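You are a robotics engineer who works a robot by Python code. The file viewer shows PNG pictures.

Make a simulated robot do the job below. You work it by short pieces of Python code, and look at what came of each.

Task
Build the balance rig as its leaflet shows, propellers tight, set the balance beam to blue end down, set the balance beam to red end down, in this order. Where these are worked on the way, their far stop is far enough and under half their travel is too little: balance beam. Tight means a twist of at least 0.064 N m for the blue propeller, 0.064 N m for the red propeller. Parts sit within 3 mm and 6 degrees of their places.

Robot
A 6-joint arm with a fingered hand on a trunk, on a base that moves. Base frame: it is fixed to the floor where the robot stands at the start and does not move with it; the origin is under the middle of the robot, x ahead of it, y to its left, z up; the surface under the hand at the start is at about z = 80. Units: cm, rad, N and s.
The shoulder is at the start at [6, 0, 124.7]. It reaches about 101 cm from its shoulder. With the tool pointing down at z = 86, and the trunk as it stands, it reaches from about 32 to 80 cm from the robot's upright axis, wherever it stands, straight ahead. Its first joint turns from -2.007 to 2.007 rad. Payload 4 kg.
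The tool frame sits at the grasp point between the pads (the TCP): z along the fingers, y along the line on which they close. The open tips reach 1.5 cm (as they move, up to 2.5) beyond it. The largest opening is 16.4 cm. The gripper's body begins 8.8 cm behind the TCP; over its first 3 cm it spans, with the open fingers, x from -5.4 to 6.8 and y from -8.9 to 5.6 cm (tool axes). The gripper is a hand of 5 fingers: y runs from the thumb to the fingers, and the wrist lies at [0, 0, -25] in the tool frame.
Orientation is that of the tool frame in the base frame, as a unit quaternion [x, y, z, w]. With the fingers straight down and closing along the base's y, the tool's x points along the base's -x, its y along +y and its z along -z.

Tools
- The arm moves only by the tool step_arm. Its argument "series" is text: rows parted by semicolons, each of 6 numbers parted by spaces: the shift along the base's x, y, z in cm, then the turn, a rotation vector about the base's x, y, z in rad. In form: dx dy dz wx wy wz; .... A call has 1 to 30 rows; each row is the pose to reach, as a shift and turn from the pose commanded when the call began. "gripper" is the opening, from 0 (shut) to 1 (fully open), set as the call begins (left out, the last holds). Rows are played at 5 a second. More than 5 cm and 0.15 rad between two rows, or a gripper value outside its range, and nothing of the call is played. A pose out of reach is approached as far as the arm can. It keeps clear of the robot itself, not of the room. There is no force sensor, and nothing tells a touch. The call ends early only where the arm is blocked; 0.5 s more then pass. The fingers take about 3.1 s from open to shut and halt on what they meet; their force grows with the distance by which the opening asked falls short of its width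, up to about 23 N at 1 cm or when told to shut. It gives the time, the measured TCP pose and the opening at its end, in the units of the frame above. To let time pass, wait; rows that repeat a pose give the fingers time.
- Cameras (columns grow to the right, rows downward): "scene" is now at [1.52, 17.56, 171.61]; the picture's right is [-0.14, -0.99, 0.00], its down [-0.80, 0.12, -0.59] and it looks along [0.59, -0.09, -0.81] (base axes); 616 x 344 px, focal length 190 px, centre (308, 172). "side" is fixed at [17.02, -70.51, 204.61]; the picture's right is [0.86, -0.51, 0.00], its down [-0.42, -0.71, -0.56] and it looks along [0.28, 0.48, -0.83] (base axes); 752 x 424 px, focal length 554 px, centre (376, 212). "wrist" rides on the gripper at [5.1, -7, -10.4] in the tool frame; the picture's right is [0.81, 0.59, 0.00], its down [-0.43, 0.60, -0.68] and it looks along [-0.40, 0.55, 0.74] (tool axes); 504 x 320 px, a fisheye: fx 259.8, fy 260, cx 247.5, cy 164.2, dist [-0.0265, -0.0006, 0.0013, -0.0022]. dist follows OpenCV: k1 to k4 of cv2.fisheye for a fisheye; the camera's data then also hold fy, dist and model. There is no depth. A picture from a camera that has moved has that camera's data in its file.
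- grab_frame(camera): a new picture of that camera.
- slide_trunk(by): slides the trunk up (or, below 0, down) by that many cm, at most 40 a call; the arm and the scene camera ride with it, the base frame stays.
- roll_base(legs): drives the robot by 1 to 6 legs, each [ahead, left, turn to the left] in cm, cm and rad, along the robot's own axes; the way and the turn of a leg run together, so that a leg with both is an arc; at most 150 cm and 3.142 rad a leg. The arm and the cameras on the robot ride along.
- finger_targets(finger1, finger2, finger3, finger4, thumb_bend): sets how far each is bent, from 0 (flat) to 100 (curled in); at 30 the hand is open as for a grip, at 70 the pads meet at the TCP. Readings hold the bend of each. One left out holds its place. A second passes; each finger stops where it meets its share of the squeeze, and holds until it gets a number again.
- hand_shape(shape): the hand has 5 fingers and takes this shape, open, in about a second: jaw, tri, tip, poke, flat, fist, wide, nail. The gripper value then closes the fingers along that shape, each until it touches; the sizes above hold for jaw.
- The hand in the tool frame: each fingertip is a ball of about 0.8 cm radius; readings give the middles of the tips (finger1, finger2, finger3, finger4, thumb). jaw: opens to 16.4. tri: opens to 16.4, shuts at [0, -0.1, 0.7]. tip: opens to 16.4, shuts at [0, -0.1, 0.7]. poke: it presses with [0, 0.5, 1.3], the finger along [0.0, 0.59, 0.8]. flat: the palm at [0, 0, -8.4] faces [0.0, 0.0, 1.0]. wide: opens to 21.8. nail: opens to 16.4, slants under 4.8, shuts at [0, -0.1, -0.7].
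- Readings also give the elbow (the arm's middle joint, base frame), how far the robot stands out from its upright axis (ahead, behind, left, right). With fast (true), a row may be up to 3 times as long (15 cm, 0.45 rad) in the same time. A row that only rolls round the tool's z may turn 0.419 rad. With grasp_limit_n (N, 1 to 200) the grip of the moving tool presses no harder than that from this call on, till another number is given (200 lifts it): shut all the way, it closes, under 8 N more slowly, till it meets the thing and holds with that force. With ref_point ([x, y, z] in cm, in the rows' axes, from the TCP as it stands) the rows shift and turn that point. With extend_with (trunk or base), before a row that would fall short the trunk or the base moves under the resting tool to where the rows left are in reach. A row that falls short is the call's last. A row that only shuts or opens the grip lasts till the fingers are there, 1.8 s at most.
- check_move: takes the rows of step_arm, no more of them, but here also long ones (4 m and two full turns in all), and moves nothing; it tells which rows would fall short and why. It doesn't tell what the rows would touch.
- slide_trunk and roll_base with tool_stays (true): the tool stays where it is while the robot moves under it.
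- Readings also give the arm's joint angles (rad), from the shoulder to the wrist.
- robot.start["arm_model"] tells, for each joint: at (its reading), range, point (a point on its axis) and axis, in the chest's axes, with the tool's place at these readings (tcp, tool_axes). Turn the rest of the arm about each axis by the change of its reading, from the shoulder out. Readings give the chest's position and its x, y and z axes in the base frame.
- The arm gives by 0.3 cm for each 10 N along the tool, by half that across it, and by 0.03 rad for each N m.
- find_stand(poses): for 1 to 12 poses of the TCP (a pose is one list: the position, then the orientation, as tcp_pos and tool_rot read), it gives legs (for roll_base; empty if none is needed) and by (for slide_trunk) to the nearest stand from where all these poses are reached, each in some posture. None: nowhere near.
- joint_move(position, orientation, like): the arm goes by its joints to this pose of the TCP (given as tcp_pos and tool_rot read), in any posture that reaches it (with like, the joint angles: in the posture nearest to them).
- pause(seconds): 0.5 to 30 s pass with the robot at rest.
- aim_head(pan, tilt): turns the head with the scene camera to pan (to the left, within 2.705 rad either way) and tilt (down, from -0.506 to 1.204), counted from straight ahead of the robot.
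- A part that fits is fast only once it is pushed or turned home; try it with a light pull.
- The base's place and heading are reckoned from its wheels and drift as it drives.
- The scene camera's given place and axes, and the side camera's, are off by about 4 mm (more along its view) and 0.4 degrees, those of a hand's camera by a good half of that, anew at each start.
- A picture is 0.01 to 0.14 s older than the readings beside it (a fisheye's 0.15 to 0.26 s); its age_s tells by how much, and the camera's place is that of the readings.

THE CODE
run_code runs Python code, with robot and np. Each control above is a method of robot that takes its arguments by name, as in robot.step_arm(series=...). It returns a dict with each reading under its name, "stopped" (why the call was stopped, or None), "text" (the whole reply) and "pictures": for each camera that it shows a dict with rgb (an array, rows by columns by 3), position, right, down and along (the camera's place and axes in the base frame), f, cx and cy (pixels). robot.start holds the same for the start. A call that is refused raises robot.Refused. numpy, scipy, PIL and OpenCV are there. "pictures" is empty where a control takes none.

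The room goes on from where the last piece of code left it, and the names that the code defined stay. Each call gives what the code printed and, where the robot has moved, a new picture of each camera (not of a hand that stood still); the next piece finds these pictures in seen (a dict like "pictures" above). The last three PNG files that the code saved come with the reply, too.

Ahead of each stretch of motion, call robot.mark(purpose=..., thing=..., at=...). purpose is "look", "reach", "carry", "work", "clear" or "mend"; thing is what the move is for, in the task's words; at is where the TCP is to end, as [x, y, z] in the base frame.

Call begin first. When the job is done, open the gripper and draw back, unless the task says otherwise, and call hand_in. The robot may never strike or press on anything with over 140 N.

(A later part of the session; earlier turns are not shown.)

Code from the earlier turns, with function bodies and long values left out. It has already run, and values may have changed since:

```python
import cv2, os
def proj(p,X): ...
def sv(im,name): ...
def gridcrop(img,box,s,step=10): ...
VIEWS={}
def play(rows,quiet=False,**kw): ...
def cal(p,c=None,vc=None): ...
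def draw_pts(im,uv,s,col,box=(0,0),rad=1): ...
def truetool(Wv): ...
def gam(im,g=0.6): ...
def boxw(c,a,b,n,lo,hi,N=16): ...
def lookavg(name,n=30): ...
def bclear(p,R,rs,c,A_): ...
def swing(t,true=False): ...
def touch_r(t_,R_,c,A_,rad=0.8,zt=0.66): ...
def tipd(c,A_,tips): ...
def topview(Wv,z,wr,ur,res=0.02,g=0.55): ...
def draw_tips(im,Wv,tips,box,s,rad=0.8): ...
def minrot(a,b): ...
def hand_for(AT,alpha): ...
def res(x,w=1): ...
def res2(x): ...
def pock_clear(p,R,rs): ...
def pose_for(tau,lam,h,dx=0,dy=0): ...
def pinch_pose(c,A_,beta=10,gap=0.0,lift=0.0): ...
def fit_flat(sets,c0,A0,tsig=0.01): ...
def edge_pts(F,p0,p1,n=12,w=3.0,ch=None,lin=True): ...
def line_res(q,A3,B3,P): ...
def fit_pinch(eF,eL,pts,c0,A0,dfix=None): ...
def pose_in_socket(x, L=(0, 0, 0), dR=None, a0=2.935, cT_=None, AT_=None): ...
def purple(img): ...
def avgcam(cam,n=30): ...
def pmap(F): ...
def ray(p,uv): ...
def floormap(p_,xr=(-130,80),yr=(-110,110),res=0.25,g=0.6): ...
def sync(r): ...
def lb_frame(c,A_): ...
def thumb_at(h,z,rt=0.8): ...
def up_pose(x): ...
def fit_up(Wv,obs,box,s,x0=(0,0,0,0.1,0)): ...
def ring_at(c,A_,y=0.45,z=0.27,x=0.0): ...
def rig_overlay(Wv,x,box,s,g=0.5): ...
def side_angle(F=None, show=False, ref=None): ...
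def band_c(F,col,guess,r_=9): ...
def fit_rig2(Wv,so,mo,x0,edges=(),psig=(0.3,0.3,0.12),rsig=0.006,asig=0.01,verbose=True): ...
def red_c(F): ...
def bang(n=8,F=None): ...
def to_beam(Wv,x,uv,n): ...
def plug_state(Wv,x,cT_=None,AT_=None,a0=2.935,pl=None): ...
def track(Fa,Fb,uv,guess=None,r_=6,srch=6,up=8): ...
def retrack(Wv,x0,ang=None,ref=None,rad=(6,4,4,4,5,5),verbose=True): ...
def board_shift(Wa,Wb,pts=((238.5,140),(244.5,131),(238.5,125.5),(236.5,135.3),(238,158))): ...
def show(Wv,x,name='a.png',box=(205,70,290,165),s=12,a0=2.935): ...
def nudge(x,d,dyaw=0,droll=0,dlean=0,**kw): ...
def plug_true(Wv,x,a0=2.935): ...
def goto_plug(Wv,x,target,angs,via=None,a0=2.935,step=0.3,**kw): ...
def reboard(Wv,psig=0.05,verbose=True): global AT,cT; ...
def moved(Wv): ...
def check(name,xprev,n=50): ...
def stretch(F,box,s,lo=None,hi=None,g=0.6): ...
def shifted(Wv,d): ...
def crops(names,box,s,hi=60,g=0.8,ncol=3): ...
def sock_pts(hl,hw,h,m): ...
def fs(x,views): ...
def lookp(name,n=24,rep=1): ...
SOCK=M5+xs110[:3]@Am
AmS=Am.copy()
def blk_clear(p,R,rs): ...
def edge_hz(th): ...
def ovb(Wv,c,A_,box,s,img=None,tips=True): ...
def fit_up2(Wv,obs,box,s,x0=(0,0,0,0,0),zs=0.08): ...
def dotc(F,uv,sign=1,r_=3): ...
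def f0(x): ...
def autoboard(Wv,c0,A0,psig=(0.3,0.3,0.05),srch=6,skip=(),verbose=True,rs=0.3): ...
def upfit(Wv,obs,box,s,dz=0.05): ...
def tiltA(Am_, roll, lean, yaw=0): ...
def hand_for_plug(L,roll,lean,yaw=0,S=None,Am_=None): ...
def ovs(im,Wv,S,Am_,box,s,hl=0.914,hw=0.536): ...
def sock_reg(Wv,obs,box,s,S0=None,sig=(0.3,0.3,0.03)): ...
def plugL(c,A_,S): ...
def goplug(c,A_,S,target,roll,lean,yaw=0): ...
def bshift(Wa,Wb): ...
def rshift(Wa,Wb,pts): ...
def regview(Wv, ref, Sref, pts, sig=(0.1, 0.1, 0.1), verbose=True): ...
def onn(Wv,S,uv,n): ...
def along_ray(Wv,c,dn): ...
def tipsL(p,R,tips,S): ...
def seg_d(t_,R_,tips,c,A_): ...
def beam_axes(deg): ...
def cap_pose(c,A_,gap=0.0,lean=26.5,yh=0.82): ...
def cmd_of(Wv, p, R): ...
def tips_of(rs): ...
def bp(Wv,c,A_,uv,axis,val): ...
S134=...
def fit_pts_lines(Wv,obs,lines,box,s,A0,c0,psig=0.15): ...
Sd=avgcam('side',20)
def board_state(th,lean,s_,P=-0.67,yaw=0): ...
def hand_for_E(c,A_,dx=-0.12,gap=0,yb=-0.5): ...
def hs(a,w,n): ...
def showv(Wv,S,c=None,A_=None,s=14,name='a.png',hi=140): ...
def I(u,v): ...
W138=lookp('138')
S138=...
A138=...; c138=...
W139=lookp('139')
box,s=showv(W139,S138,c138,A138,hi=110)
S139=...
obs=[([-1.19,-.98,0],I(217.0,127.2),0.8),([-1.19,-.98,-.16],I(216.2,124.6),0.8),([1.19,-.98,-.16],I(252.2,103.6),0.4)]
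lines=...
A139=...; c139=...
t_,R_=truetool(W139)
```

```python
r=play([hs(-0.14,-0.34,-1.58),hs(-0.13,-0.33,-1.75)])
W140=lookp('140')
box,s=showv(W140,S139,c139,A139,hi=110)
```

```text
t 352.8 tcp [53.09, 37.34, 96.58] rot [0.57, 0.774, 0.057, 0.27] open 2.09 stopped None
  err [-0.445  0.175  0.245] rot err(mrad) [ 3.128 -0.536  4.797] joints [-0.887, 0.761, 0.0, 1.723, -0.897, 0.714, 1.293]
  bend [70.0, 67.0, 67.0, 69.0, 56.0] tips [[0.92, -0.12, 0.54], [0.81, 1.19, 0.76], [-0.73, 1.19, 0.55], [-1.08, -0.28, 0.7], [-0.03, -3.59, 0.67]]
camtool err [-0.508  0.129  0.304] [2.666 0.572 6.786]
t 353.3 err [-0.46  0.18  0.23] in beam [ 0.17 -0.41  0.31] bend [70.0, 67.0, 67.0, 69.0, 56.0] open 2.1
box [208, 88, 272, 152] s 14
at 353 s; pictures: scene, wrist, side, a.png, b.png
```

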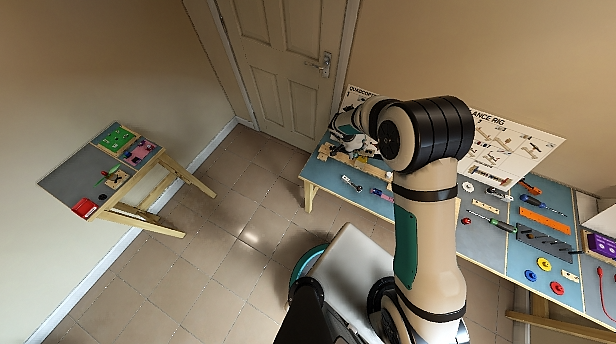

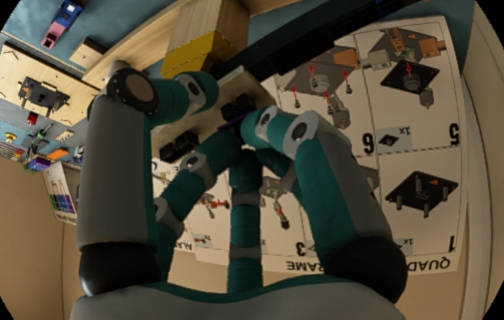

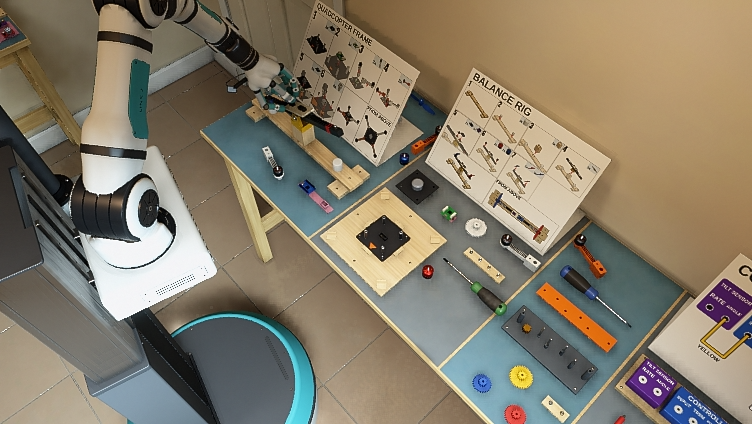

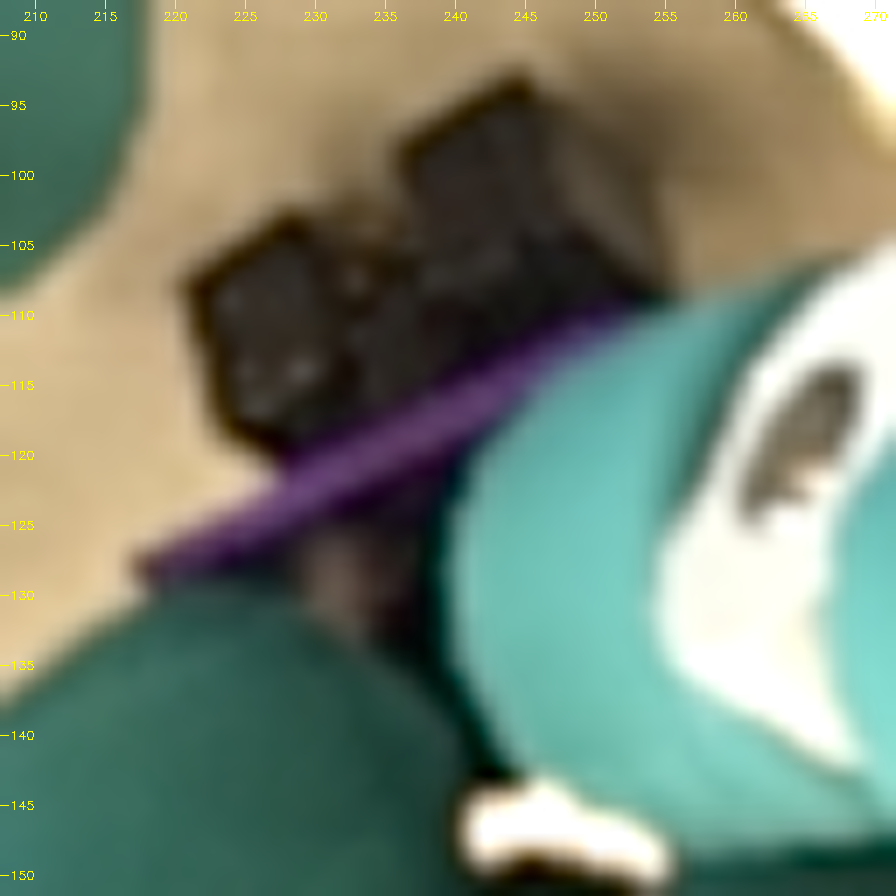

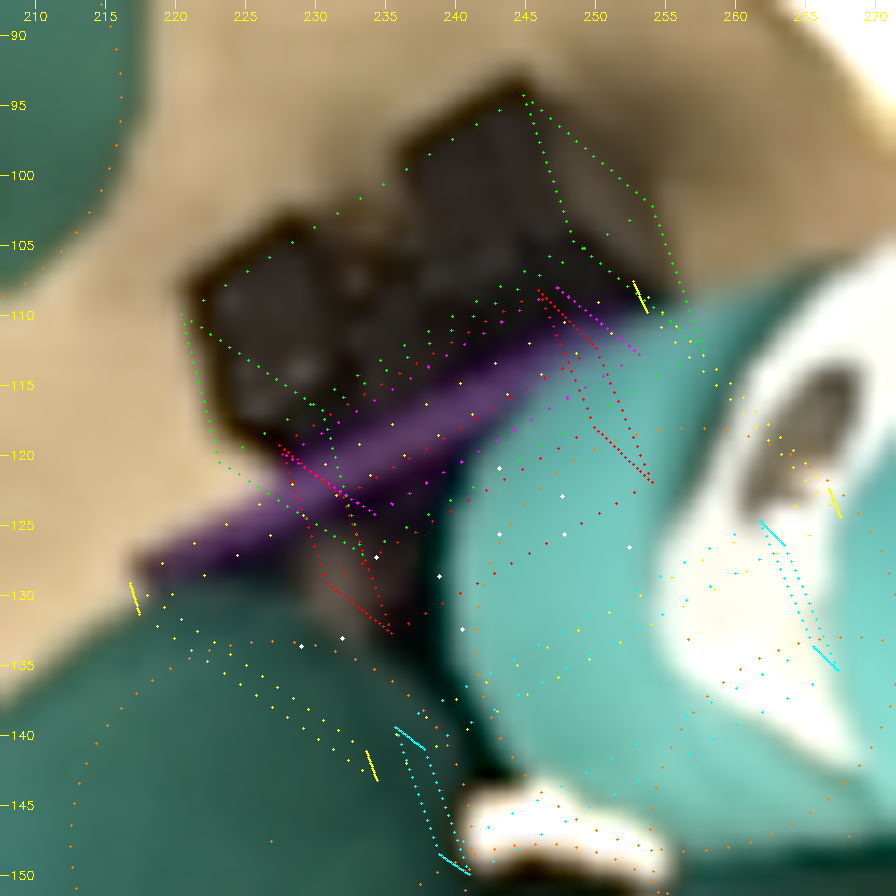

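```python
S140=sock_reg(W140,{'FLb':I(244.8,92.4),'Lr':I(235.6,98.2),'Rl':I(228.6,102.3),'FRb':I(220.2,107.8),'FRt':I(223.0,118.6)},box,s,S0=S134,sig=(0.1,0.1,0.1))
obs=[([-1.19,-.98,0],I(217.3,129.9),0.8),([-1.19,-.98,-.16],I(216.5,127.2),0.8)]
lines=[([-1.19,-.98,-.16],[1.19,-.98,-.16],I(230,120.0),1),([-1.19,-.98,-.16],[1.19,-.98,-.16],I(246,111.6),1),([-1.19,-.98,0],[1.19,-.98,0],I(236,120.4),0.7),([-.92,.95,.67],[.92,.95,.67],I(243,143.6),0.7)]
Ai=tiltA(AmS,2,2,0)
c140,A140=fit_pts_lines(W140,obs,lines,box,s,Ai,S140+np.array([0,0,0])@AmS+0.91*Ai[2],psig=0.1)
plugL(c140,A140,S140)
t_,R_=truetool(W140); print(tipsL(t_,R_,W140['tips'],S140))
W140b=lookavg('140',80)
ims=[]
for Wv,S in [(W138,S138),(W139,S139),(W140b,S140)]:
    u=proj(cal(Wv),S)[0]; Mx=cv2.getRotationMatrix2D((float(u[0]),float(u[1])),180-31,16); Mx[:,2]+=np.array([400,330])-u
    im=cv2.warpAffine(Wv['F'].astype(np.float32),Mx,(800,660),flags=cv2.INTER_CUBIC); ims.append((np.clip((im-5)/55,0,1)**0.8*255).astype(np.uint8))
sv(ims[0],'a.png'); sv(ims[1],'b.png'); sv(ims[2],'c.png')
```

```text
socket offset [ 0.162 -0.082 -0.165] [-0.2 -0.1 -0.1 -0.1  0.2  0.1  0.   0.3 -0.1 -0. ]
fit [-0.06 -0.03 -0.12  0.01  0.13 -0.04] [-0.1 -0.1  0.1  0.1  0.2  0.1 -0.3  0.1]
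PLUG [ 0.064 -0.177 -0.099] yaw,roll,lean [-0.4  4.3  9.4] corners BL,FL,BR,FR [[0.71, 0.1, -0.1], [0.71, -0.44, -0.01], [-0.58, 0.09, -0.19], [-0.59, -0.45, -0.1]]
[[ 0.79 -0.49  2.05]
 [ 0.7   0.79  2.41]
 [-0.84  0.72  2.6 ]
 [-1.16 -0.5   1.91]
 [-0.19 -3.56  0.45]]
camtool err [-0.508  0.129  0.304] [2.666 0.572 6.786]
at 353 s; pictures: a.png, b.png, c.png
```

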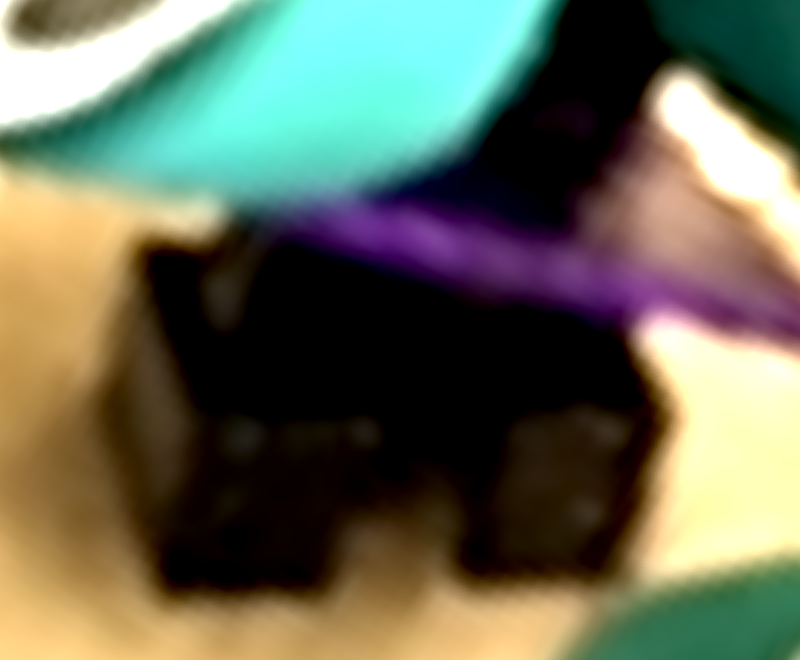

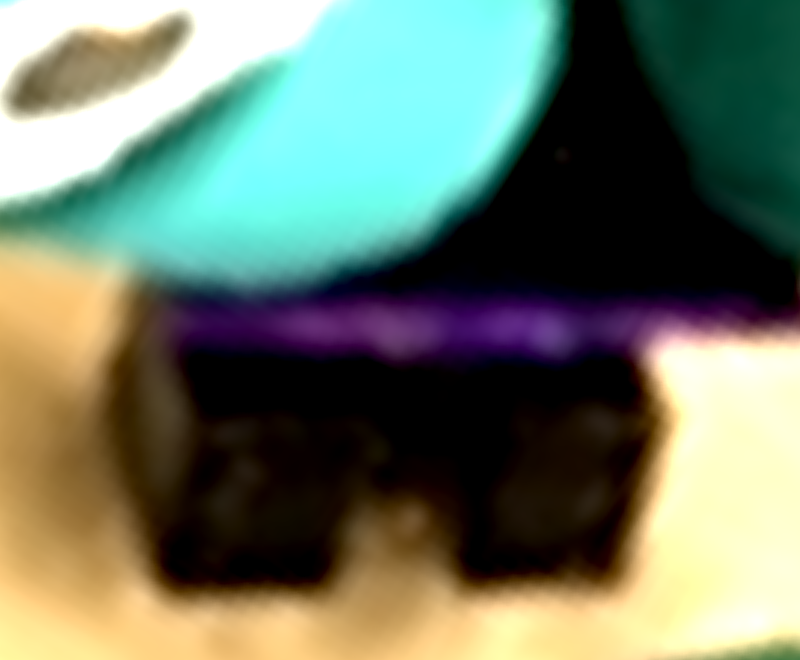

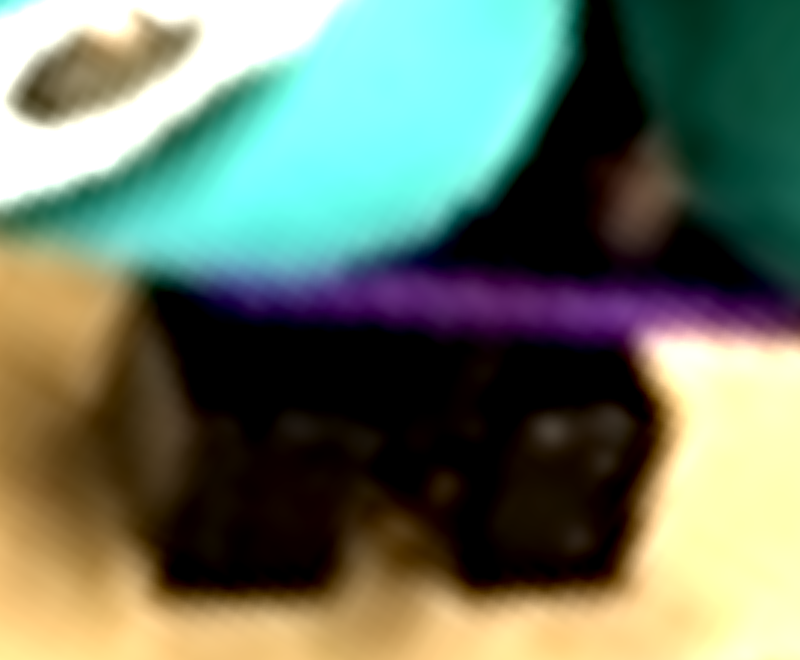

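```python
r=play([hs(-0.11,-0.44,-1.76),hs(-0.08,-0.56,-1.78)])
W141=lookp('141')
box,s=showv(W141,S140,c140,A140,hi=110)
def upv(Wv,S,hi=55):
    u=proj(cal(Wv),S)[0]; Mx=cv2.getRotationMatrix2D((float(u[0]),float(u[1])),180-31,14); Mx[:,2]+=np.array([400,430])-u
    im=cv2.warpAffine(Wv['F'].astype(np.float32),Mx,(860,760),flags=cv2.INTER_CUBIC); return (np.clip((im-3)/hi,0,1)**0.6*255).astype(np.uint8)
sv(upv(W141,S140,90),'c.png')
```

```text
t 354.0 tcp [52.84, 37.3, 96.69] rot [0.569, 0.774, 0.057, 0.27] open 2.12 stopped None
  err [-0.463  0.148  0.4  ] rot err(mrad) [ 2.588 -0.646  6.346] joints [-0.89, 0.759, 0.0, 1.726, -0.901, 0.714, 1.299]
  bend [70.0, 67.0, 67.0, 69.0, 56.0] tips [[0.92, -0.12, 0.54], [0.81, 1.19, 0.76], [-0.83, 1.2, 0.71], [-1.03, -0.21, 0.65], [-0.03, -3.59, 0.67]]
camtool err [-0.515  0.071  0.383] [2.441 0.42  6.809]
t 354.5 err [-0.47  0.15  0.4 ] in beam [ 0.08 -0.43  0.46] bend [70.0, 67.0, 67.0, 69.0, 56.0] open 2.12
box [209, 88, 273, 152] s 14
at 354 s; pictures: scene, wrist, side, a.png, b.png, c.png
```

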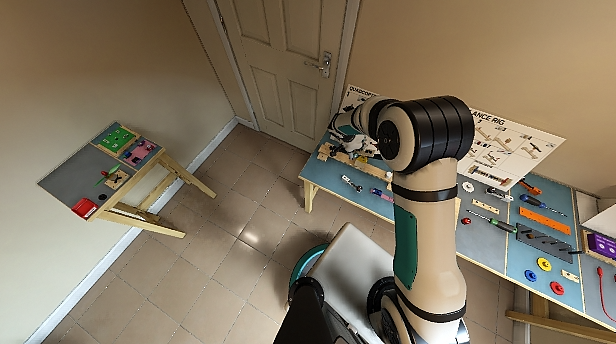

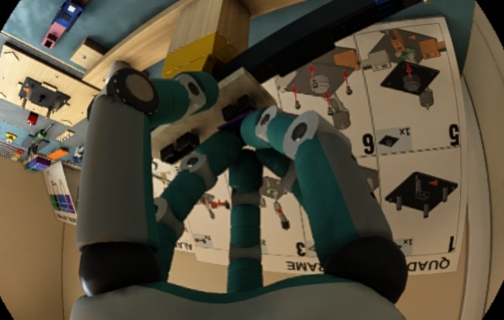

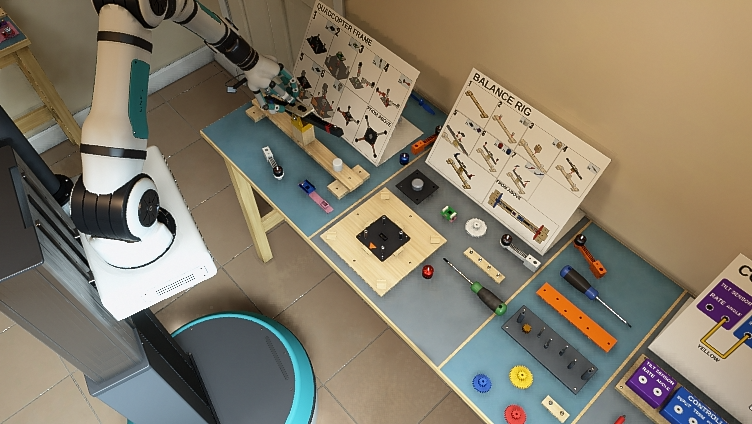

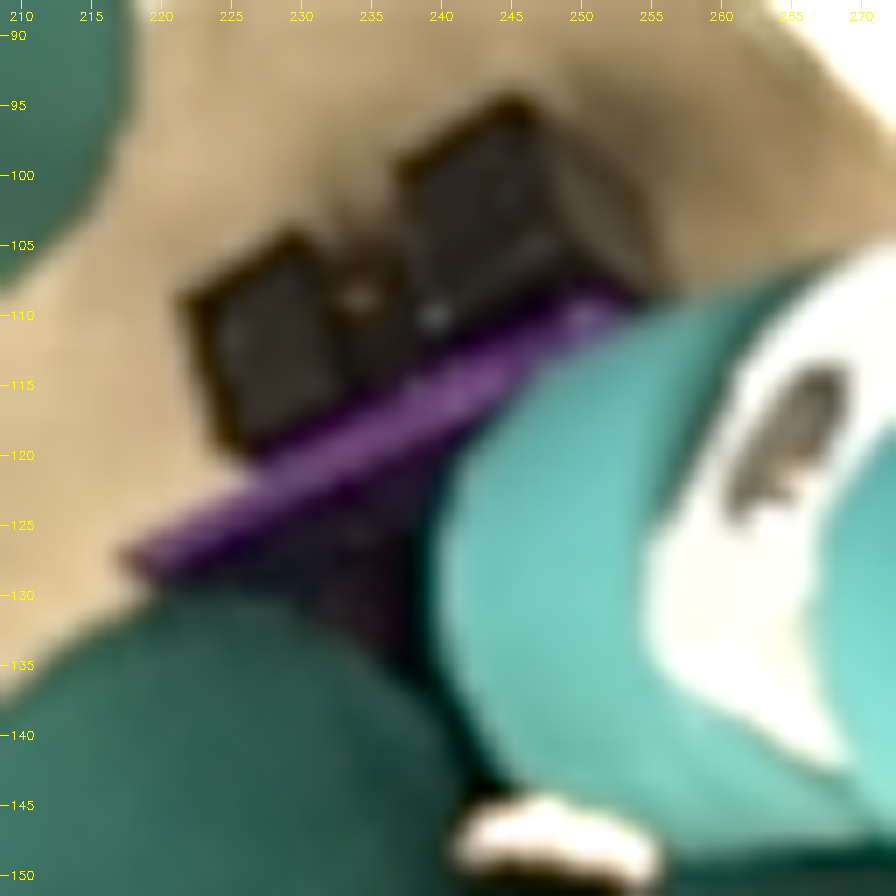

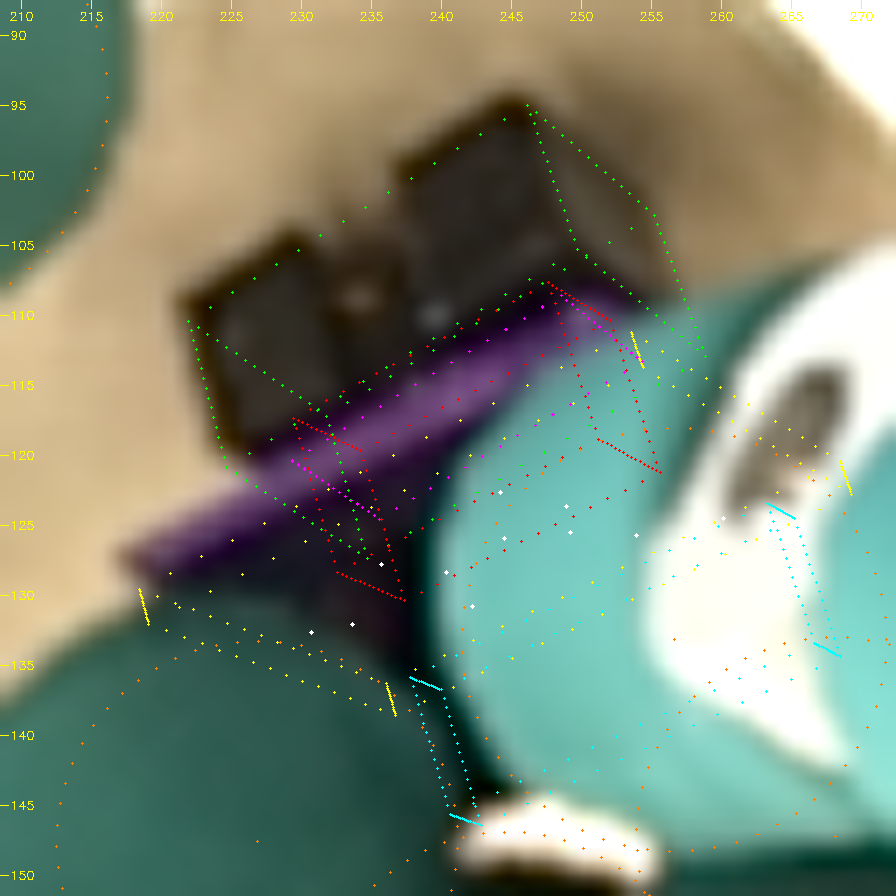

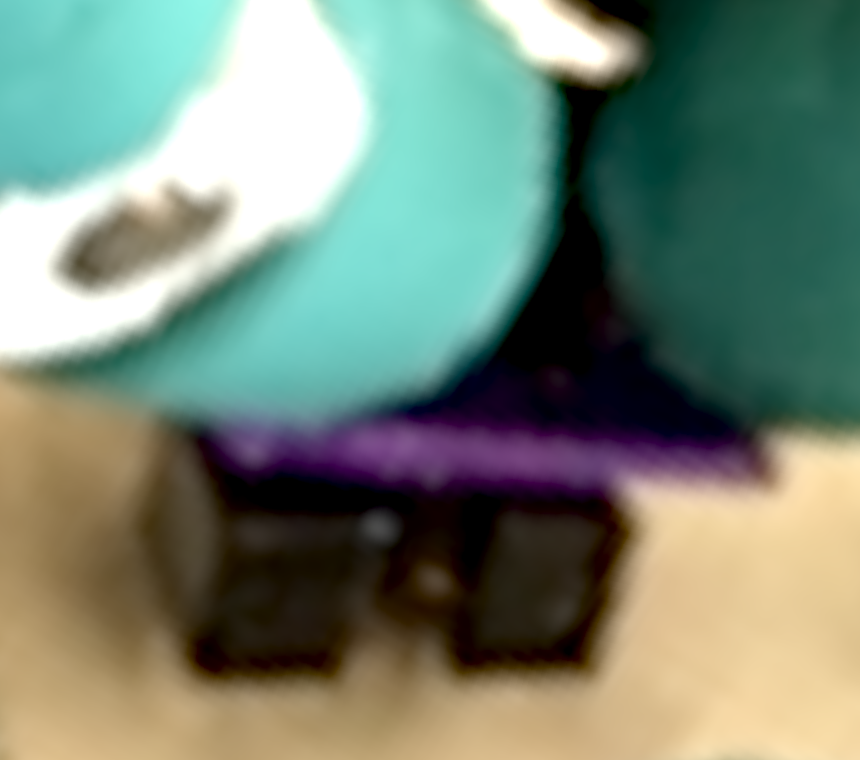

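```python
r=play([hs(-0.06,-0.58,-1.90),hs(-0.04,-0.60,-2.04)])
W142=lookp('142')
box,s=showv(W142,S140,c140,A140,hi=110)
sv(upv(W142,S140,90),'c.png')
```

```text
t 355.3 tcp [52.84, 37.25, 96.55] rot [0.569, 0.774, 0.058, 0.271] open 2.12 stopped None
  err [-0.435  0.16   0.517] rot err(mrad) [ 2.989 -3.334  6.776] joints [-0.89, 0.761, 0.0, 1.728, -0.906, 0.712, 1.304]
  bend [70.0, 67.0, 67.0, 69.0, 56.0] tips [[0.92, -0.12, 0.54], [0.81, 1.19, 0.76], [-0.83, 1.2, 0.71], [-1.03, -0.21, 0.65], [-0.03, -3.59, 0.67]]
camtool err [-0.442  0.17   0.632] [ 1.079 -5.117  9.521]
t 355.8 err [-0.42  0.16  0.53] in beam [ 0.04 -0.38  0.58] bend [70.0, 67.0, 67.0, 69.0, 56.0] open 2.08
box [210, 92, 274, 156] s 14
at 356 s; pictures: scene, wrist, side, a.png, b.png, c.png
```

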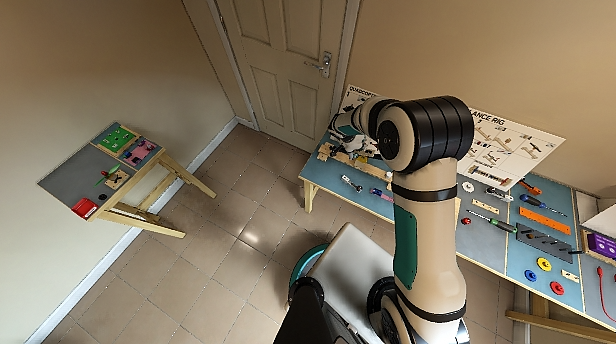

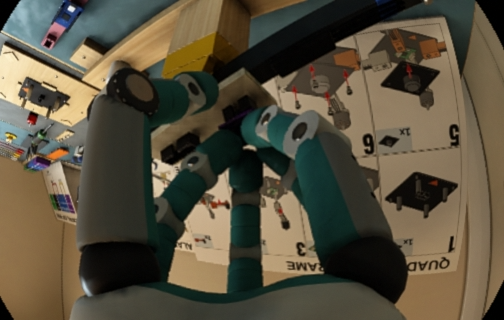

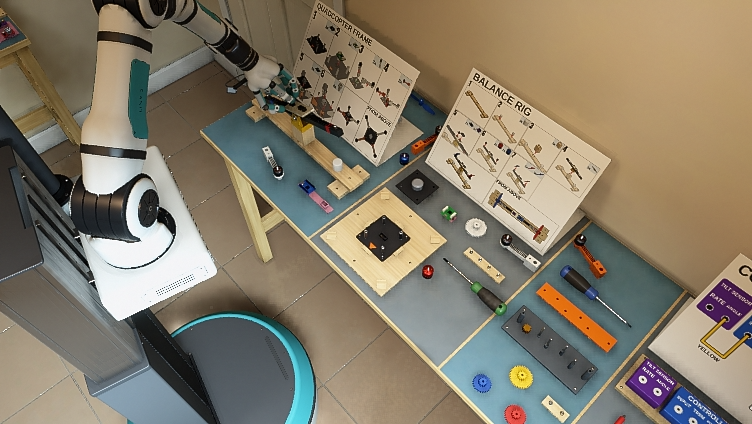

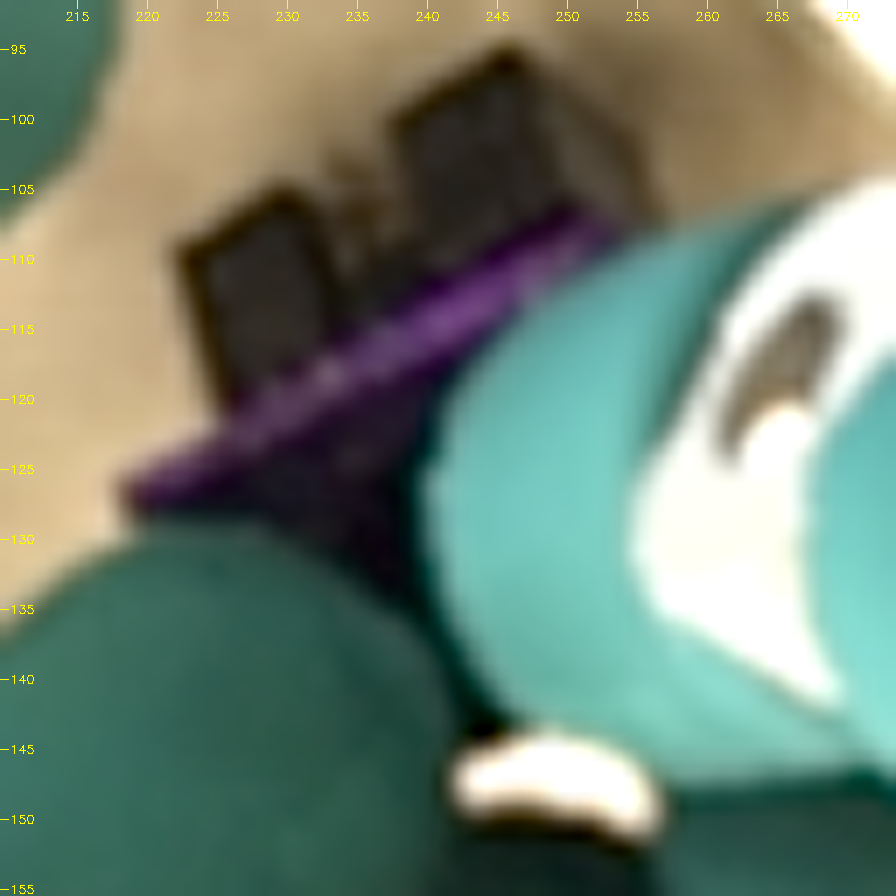

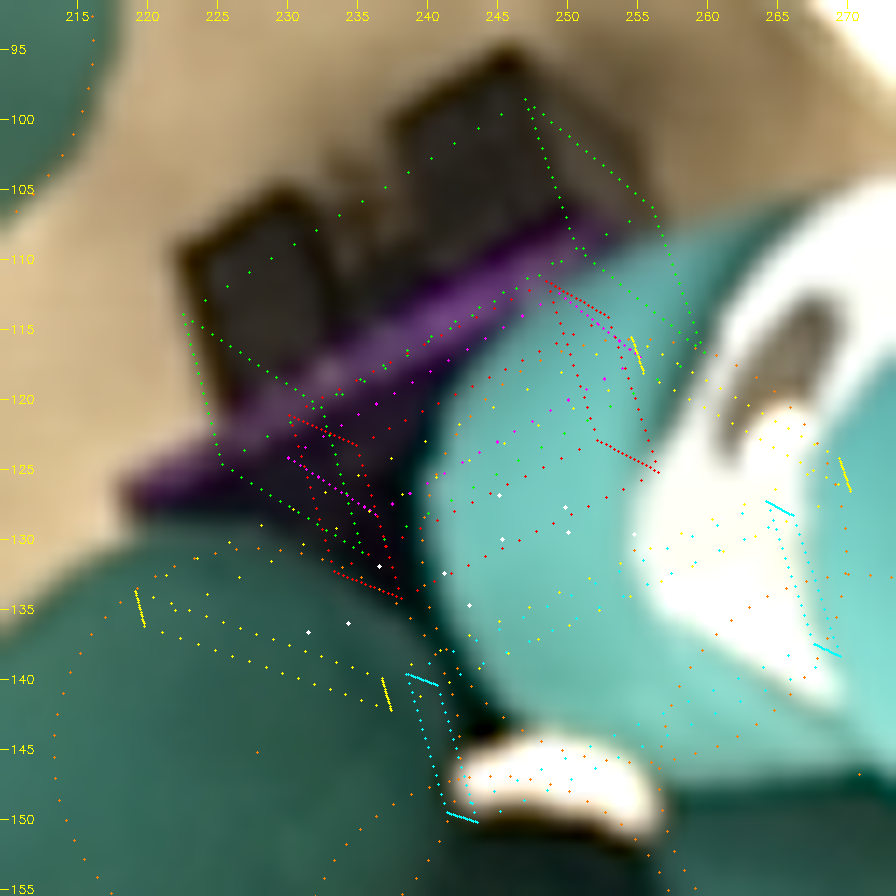

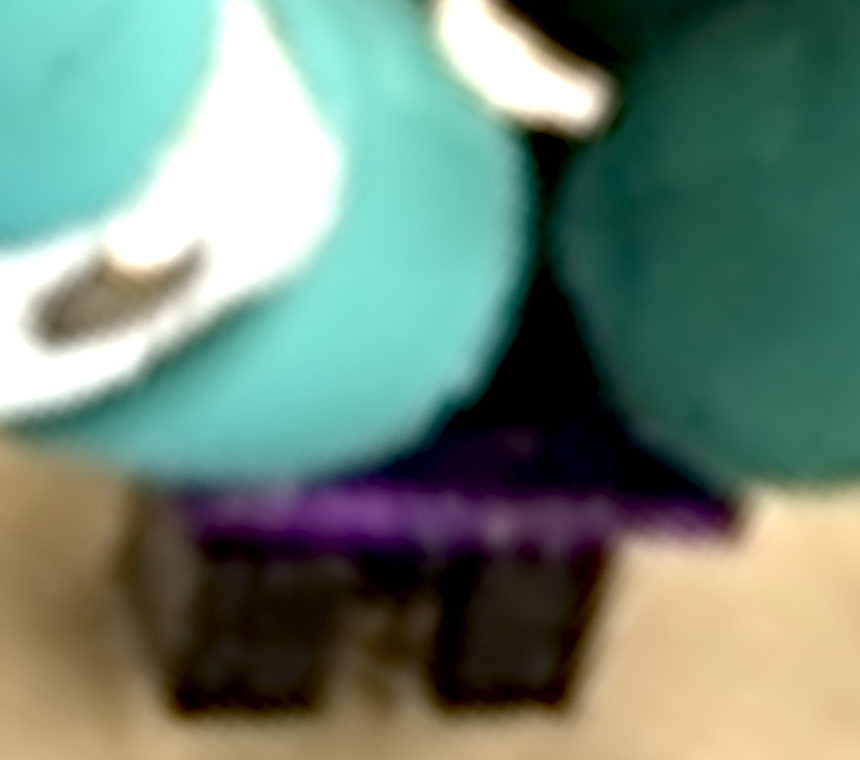

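```python
S142=sock_reg(W142,{'FLb':I(246.4,94.6),'Lr':I(237.2,100.2),'Rl':I(230.0,104.5),'FRb':I(221.8,109.6)},box,s,S0=S134+np.array([0.12,0,-0.4])@AmS,sig=(0.1,0.1,0.1))
obs=[([-1.19,-.98,0],I(218.5,128.6),0.8),([-1.19,-.98,-.16],I(217.6,125.9),0.8),([1.19,-.98,-.16],I(253,105.2),0.4)]
lines=[([-1.19,-.98,-.16],[1.19,-.98,-.16],I(230,118.4),1),([-1.19,-.98,-.16],[1.19,-.98,-.16],I(246,109.2),1),([-1.19,-.98,0],[1.19,-.98,0],I(236,118.6),0.7),([-.92,.95,.67],[.92,.95,.67],I(243.8,144.8),0.7)]
Ai=tiltA(AmS,0,0,0)
c142,A142=fit_pts_lines(W142,obs,lines,box,s,Ai,S142+np.array([0,0,-0.1])@AmS+0.91*Ai[2],psig=0.1)
plugL(c142,A142,S142)
t_,R_=truetool(W142); print(tipsL(t_,R_,W142['tips'],S142))
W142b=lookavg('142',100)
u=proj(cal(W142),S142)[0]
bx=[220,92,262,130]
sv(stretch(W142b['F'],bx,22,lo=5,hi=60,g=0.8),'a.png')
im=stretch(W142b['F'],bx,22,lo=5,hi=60,g=0.8); im=ovs(ovb(W142,c142,A142,bx,22,img=im,tips=False),W142,S142,AmS,bx,22)
draw_pts(im,proj(cal(W142),boxw(c142,*A142,[-.16,-.42,-.91],[.16,-.275,-.16])),22,(255,255,255),bx,1)
sv(im,'b.png')
```

```text
socket offset [ 0.065 -0.073 -0.081] [-0.4 -0.  -0.1 -0.   0.4 -0.1  0.1  0.3]
fit [-0.09 -0.05 -0.13 -0.04  0.01 -0.08] [-0.1 -0.2  0.1  0.1 -0.  -0.   0.3  0.1 -0.4  0. ]
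PLUG [-0.014 -0.138 -0.235] yaw,roll,lean [ 3.9 -1.9  2.5] corners BL,FL,BR,FR [[0.62, 0.18, -0.27], [0.65, -0.37, -0.24], [-0.68, 0.09, -0.23], [-0.64, -0.46, -0.2]]
[[ 0.84 -0.86  1.95]
 [ 0.92  0.53  2.49]
 [-0.87  0.52  2.5 ]
 [-0.91 -0.92  1.93]
 [-0.13 -3.82  0.46]]
camtool err [-0.442  0.17   0.632] [ 1.079 -5.117  9.521]
at 356 s; pictures: a.png, b.png
```

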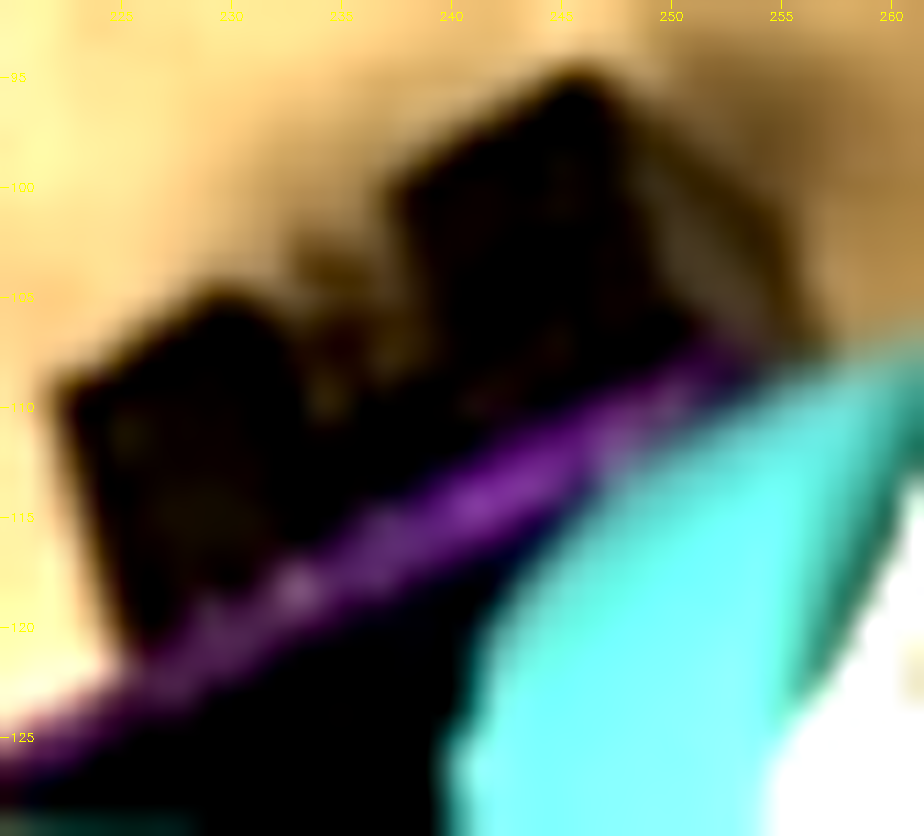

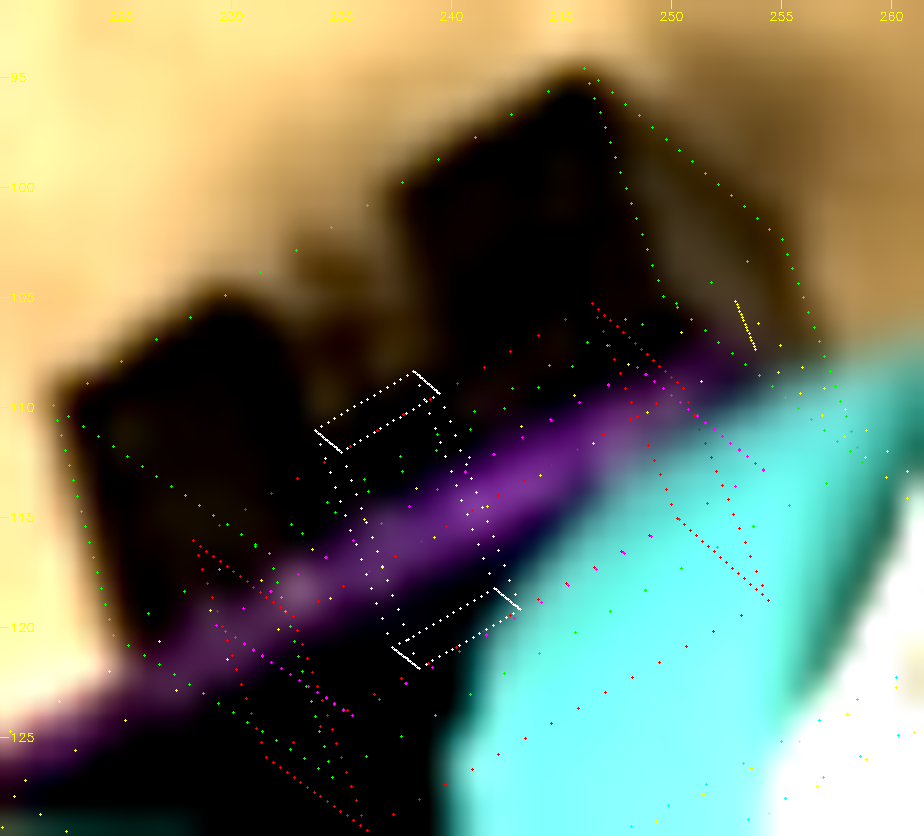

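```python
Sd142=avgcam('side',60); Sc142=avgcam('scene',60)
rayd=(S142-cal(W142)['position']); rayd/=np.linalg.norm(rayd); rl=rayd@AmS.T; print(rl)
H={}
for nm,y in [('H1',0.0),('H2',-0.42)]:
    t=(y+0.138)/rl[1]; H[nm]=c142+t*rayd-S142+SOCK
u=proj(cal(Sd142),SOCK)[0]; b1=[int(u[0])-14,int(u[1])-16,int(u[0])+22,int(u[1])+16]; s1=28
im=gridcrop(gam(np.clip(Sd142['F'],0,255),0.6),b1,s1,5); sv(im,'a.png')
im=im.copy()
for nm,col in [('H1',(255,255,0)),('H2',(255,0,0))]:
    draw_pts(im,proj(cal(Sd142),boxw(H[nm],*AmS,[-1.19,-.98,-.16],[1.19,.98,0])),s1,col,b1,1)
draw_pts(im,proj(cal(Sd142),boxw(SOCK,*AmS,[-.914,-.536,-.83],[.914,.536,0])),s1,(0,255,0),b1,1)
draw_pts(im,proj(cal(Sd142),boxw(SOCK+np.array([-5.135,0,0])@AmS,*AmS,[-1.435,-.525,-.83],[1.435,.525,0])),s1,(0,255,0),b1,1)
draw_pts(im,proj(cal(Sd142),boxw(SOCK+np.array([-2.935,0,-.83])@AmS,*AmS,[-4.7,-2.05,-.001],[4.7,2.05,0])),s1,(0,255,255),b1,1)
sv(im,'b.png')
u=proj(cal(Sc142),SOCK)[0]; b2=[int(u[0])-14,int(u[1])-14,int(u[0])+20,int(u[1])+14]
sv(gridcrop(gam(np.clip(Sc142['F'],0,255),0.6),b2,28,5),'c.png')
```

```text
[-0.322  0.746 -0.584]
at 356 s; pictures: a.png, b.png, c.png
```

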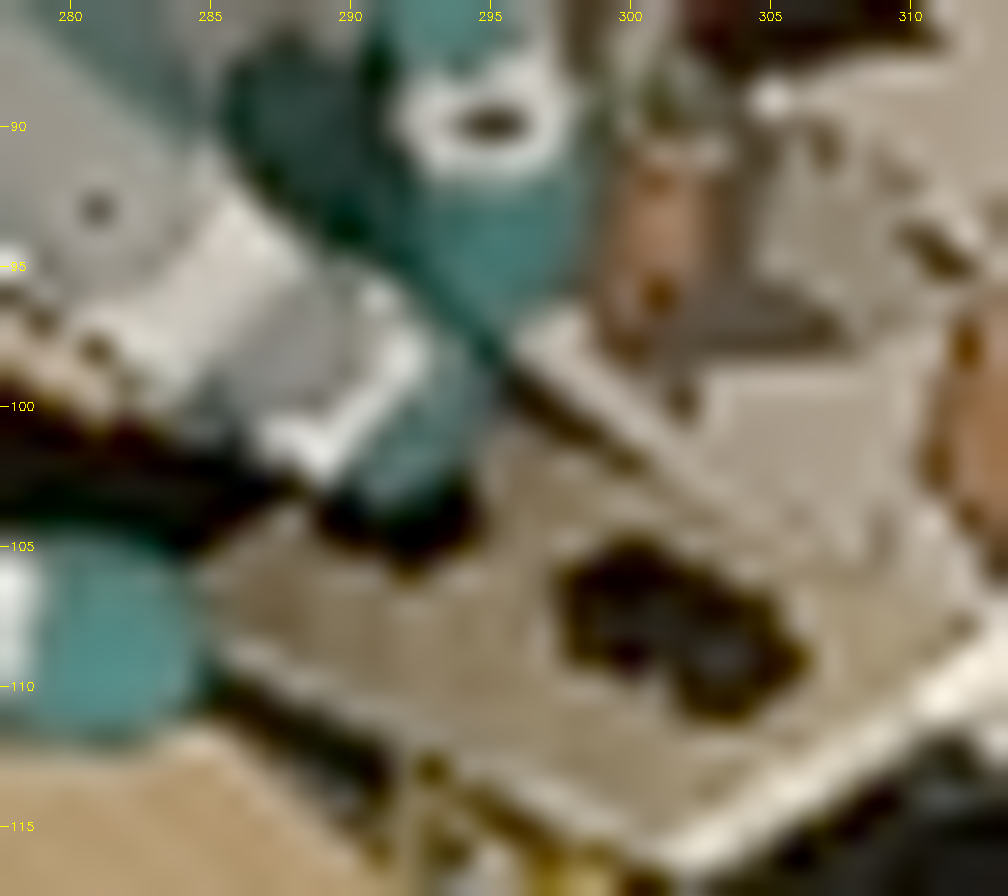

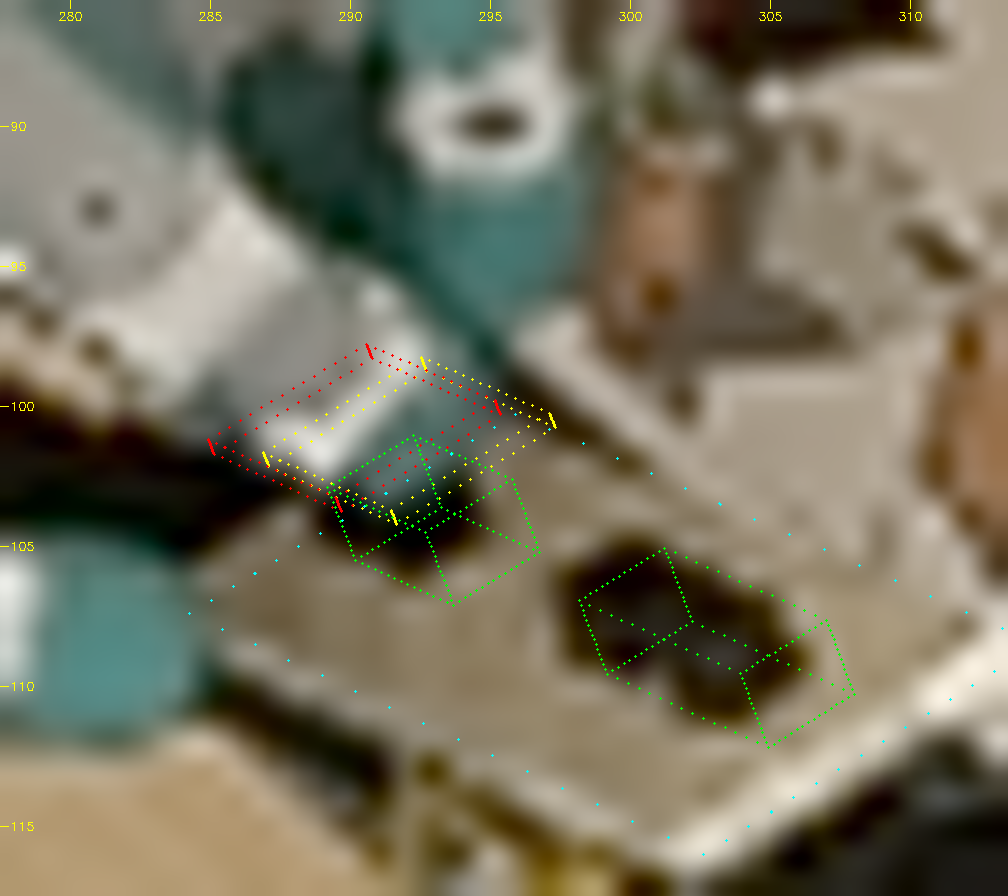

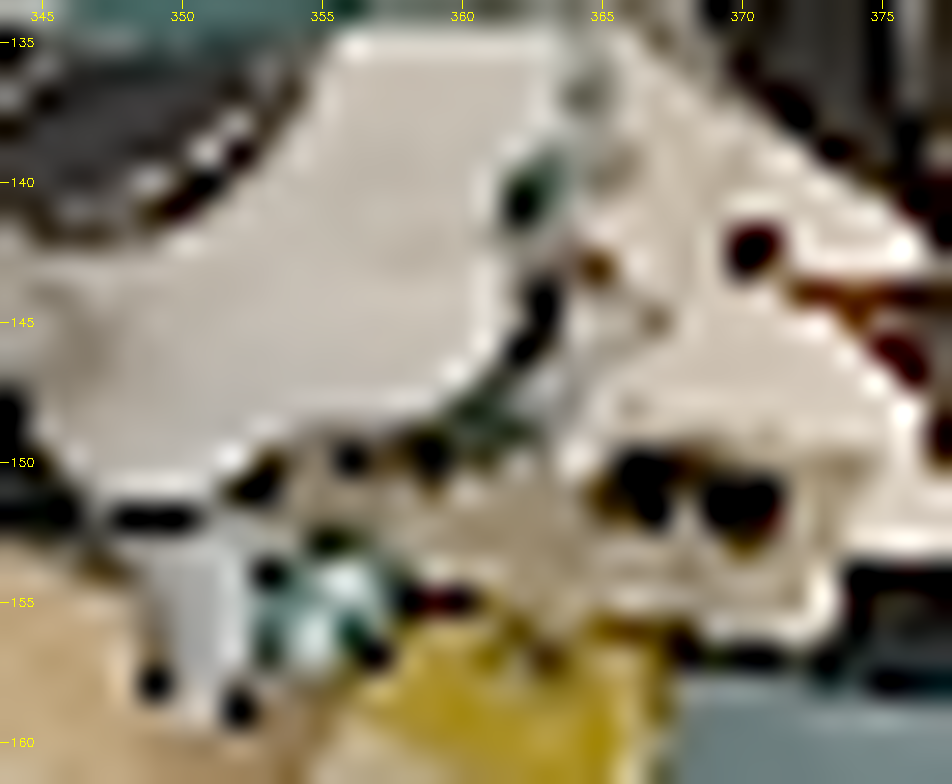

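```python
F=Sd142['F']; np.set_printoptions(linewidth=200)
P_=(F[...,0]+F[...,2])/2-F[...,1]
print('cols',np.arange(288,300)); 
for v in range(95,107): print(v,P_[v,288:300].round(0).astype(int),F[v,288:300].mean(1).round(0).astype(int))
F=Sd['F']; P_=(F[...,0]+F[...,2])/2-F[...,1]
print('earlier')
for v in range(95,107): print(v,P_[v,288:300].round(0).astype(int),F[v,288:300].mean(1).round(0).astype(int))
print([k for k in V.keys()][-60:] if 'V' in globals() else None)
```

```text
cols [288 289 290 291 292 293 294 295 296 297 298 299]
95 [ -6  -9  -9 -10 -13 -17 -21 -22 -21 -17  -9  -1] [136  60  54  27  13  33  52  54  53  49  39  39]
96 [ -5  -6  -7  -8 -11 -16 -19 -20 -18 -12  -6   0] [ 92  83  68 135  52  25  43  56  48  47  37  37]
97 [ -3  -4  -5  -6  -9 -13 -16 -16 -12  -7  -3   1] [ 85  91  84 110  94  44  28  44  65 100 122  38]
98 [ -3  -3  -3  -4  -7 -11 -14 -11  -7  -4  -2   0] [ 92  92  85 130 175  87  51  12  74 132 125  50]
99 [ -3  -3  -3  -4  -7 -11 -12  -7  -3  -2  -2  -1] [ 91  86  81 141 153  75  55  26  10  59 126 120]
100 [ -3  -3  -4  -7 -11 -13 -11  -5  -1   0  -2  -2] [ 81  76 151 153  66  63  48  30   9   6  48 115]
101 [ -3  -4  -6 -11 -14 -15 -10  -4  -2  -2   0  -2] [175 176 160  69  47  48  45  49  52  23   9  27]
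102 [ -3  -4  -7 -12 -14 -12  -8  -4  -3  -3  -3  -3] [ 78 182  77  49  61  48  30  64  57  59  76  40]
103 [-2 -3 -5 -8 -9 -7 -2 -3 -3 -4 -4 -4] [ 6 33 11 47 33 10  3 58 56 62 70 77]
104 [-2  1  0 -4 -3  0  1 -3 -4 -4 -4 -4] [63  3  0  4  1  0  1 29 63 64 67 77]
105 [-3 -2  1  1  0  2 -1 -3 -4 -4 -3 -3] [52 26  6  4  0  1 11 44 70 75 88 36]
106 [-4 -4 -3 -3 -3 -3 -3 -4 -4 -4 -1  2] [53 64 71 56 14 38 88 83 76 48 11  1]
earlier
95 [ -5  -6  -9 -13 -17 -16 -11  -5  -3  -2  -1   1] [160 150  83  30  55  52  65 114 131  62  34  45]
96 [ -4  -6 -10 -14 -15 -12  -8  -4  -3  -2  -1   1] [165  77  23  38  63  55  90 142 101 140  36  42]
97 [ 0 -1 -5 -6 -6 -3 -3 -2 -3 -3 -2  0] [ 39  20  55  53  32   2  18 103 133 131 130  43]
98 [ 7  9  7  7  7  1  0  0 -2 -3 -2 -1] [  6   8  15  17  11   1   0  22  97 137 137  57]
99 [10 15 16 16 16 13  3  0 -1 -2 -3 -2] [  9  14  26  21  17  13   2   0  15  74 137 133]
100 [ 9 16 19 19 19 18 14  2  0 -2 -3 -3] [ 12  16  23  18  17  33  11   1   0  15  57 125]
101 [ 6 15 20 21 22 23 21 12  5 -1 -3 -3] [47 20 22 15 16 23 25  8 26 85 23 27]
102 [ 4 12 20 23 25 25 22 15  6 -1 -4 -4] [19 14 23 26 31 24 24 17 23 80 84 69]
103 [ 2  4 16 22 23 21 16  9  2 -3 -5 -5] [16  3 22 24 26 26 17 49 87 84 64 86]
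104 [-1  3  9 13 14 10  3  2 -2 -5 -5 -5] [56  6 19 18 16  7  2 32 66 81 79 94]
105 [-2 -1  1  4  3  5  0 -2 -4 -5 -4 -4] [48 49 36 31  2  4 12 50 78 87 94 66]
106 [-4 -4 -3 -2 -2 -2 -4 -4 -5 -4 -3  1] [43 69 80 75 22 63 94 90 77 89 43  7]
None
at 356 s; pictures: none, as the robot has not moved
```

```python
print(list(VIEWS.keys())[-40:])
b1=[281,91,303,111]; s1=16
def sc_(k):
    im=gridcrop(gam(VIEWS[k]['side']['rgb'],0.55),b1,s1,5); cv2.putText(im,k,(150,300),0,0.8,(255,255,255),2); return im
ks=[k for k in ['120','124','126','128','130','134','135','136','138','139','140','142'] if k in VIEWS]
ims=[sc_(k) for k in ks]
while len(ims)%3: ims.append(np.zeros_like(ims[0]))
sv(np.vstack([np.hstack(ims[i:i+3]) for i in range(0,len(ims),3)]),'a.png')
```

```text
['103b', '104', '105', '106', '107', '108', '109', '110', '111', '112', '113', '114', '115', '116', '117', '118', '119', '120', '121', '122', '123', '124', '125', '126', '127', '128', '129', '130', '131', '132', '133', '134', '135', '136', '137', '138', '139', '140', '141', '142']
at 356 s; pictures: a.png
```

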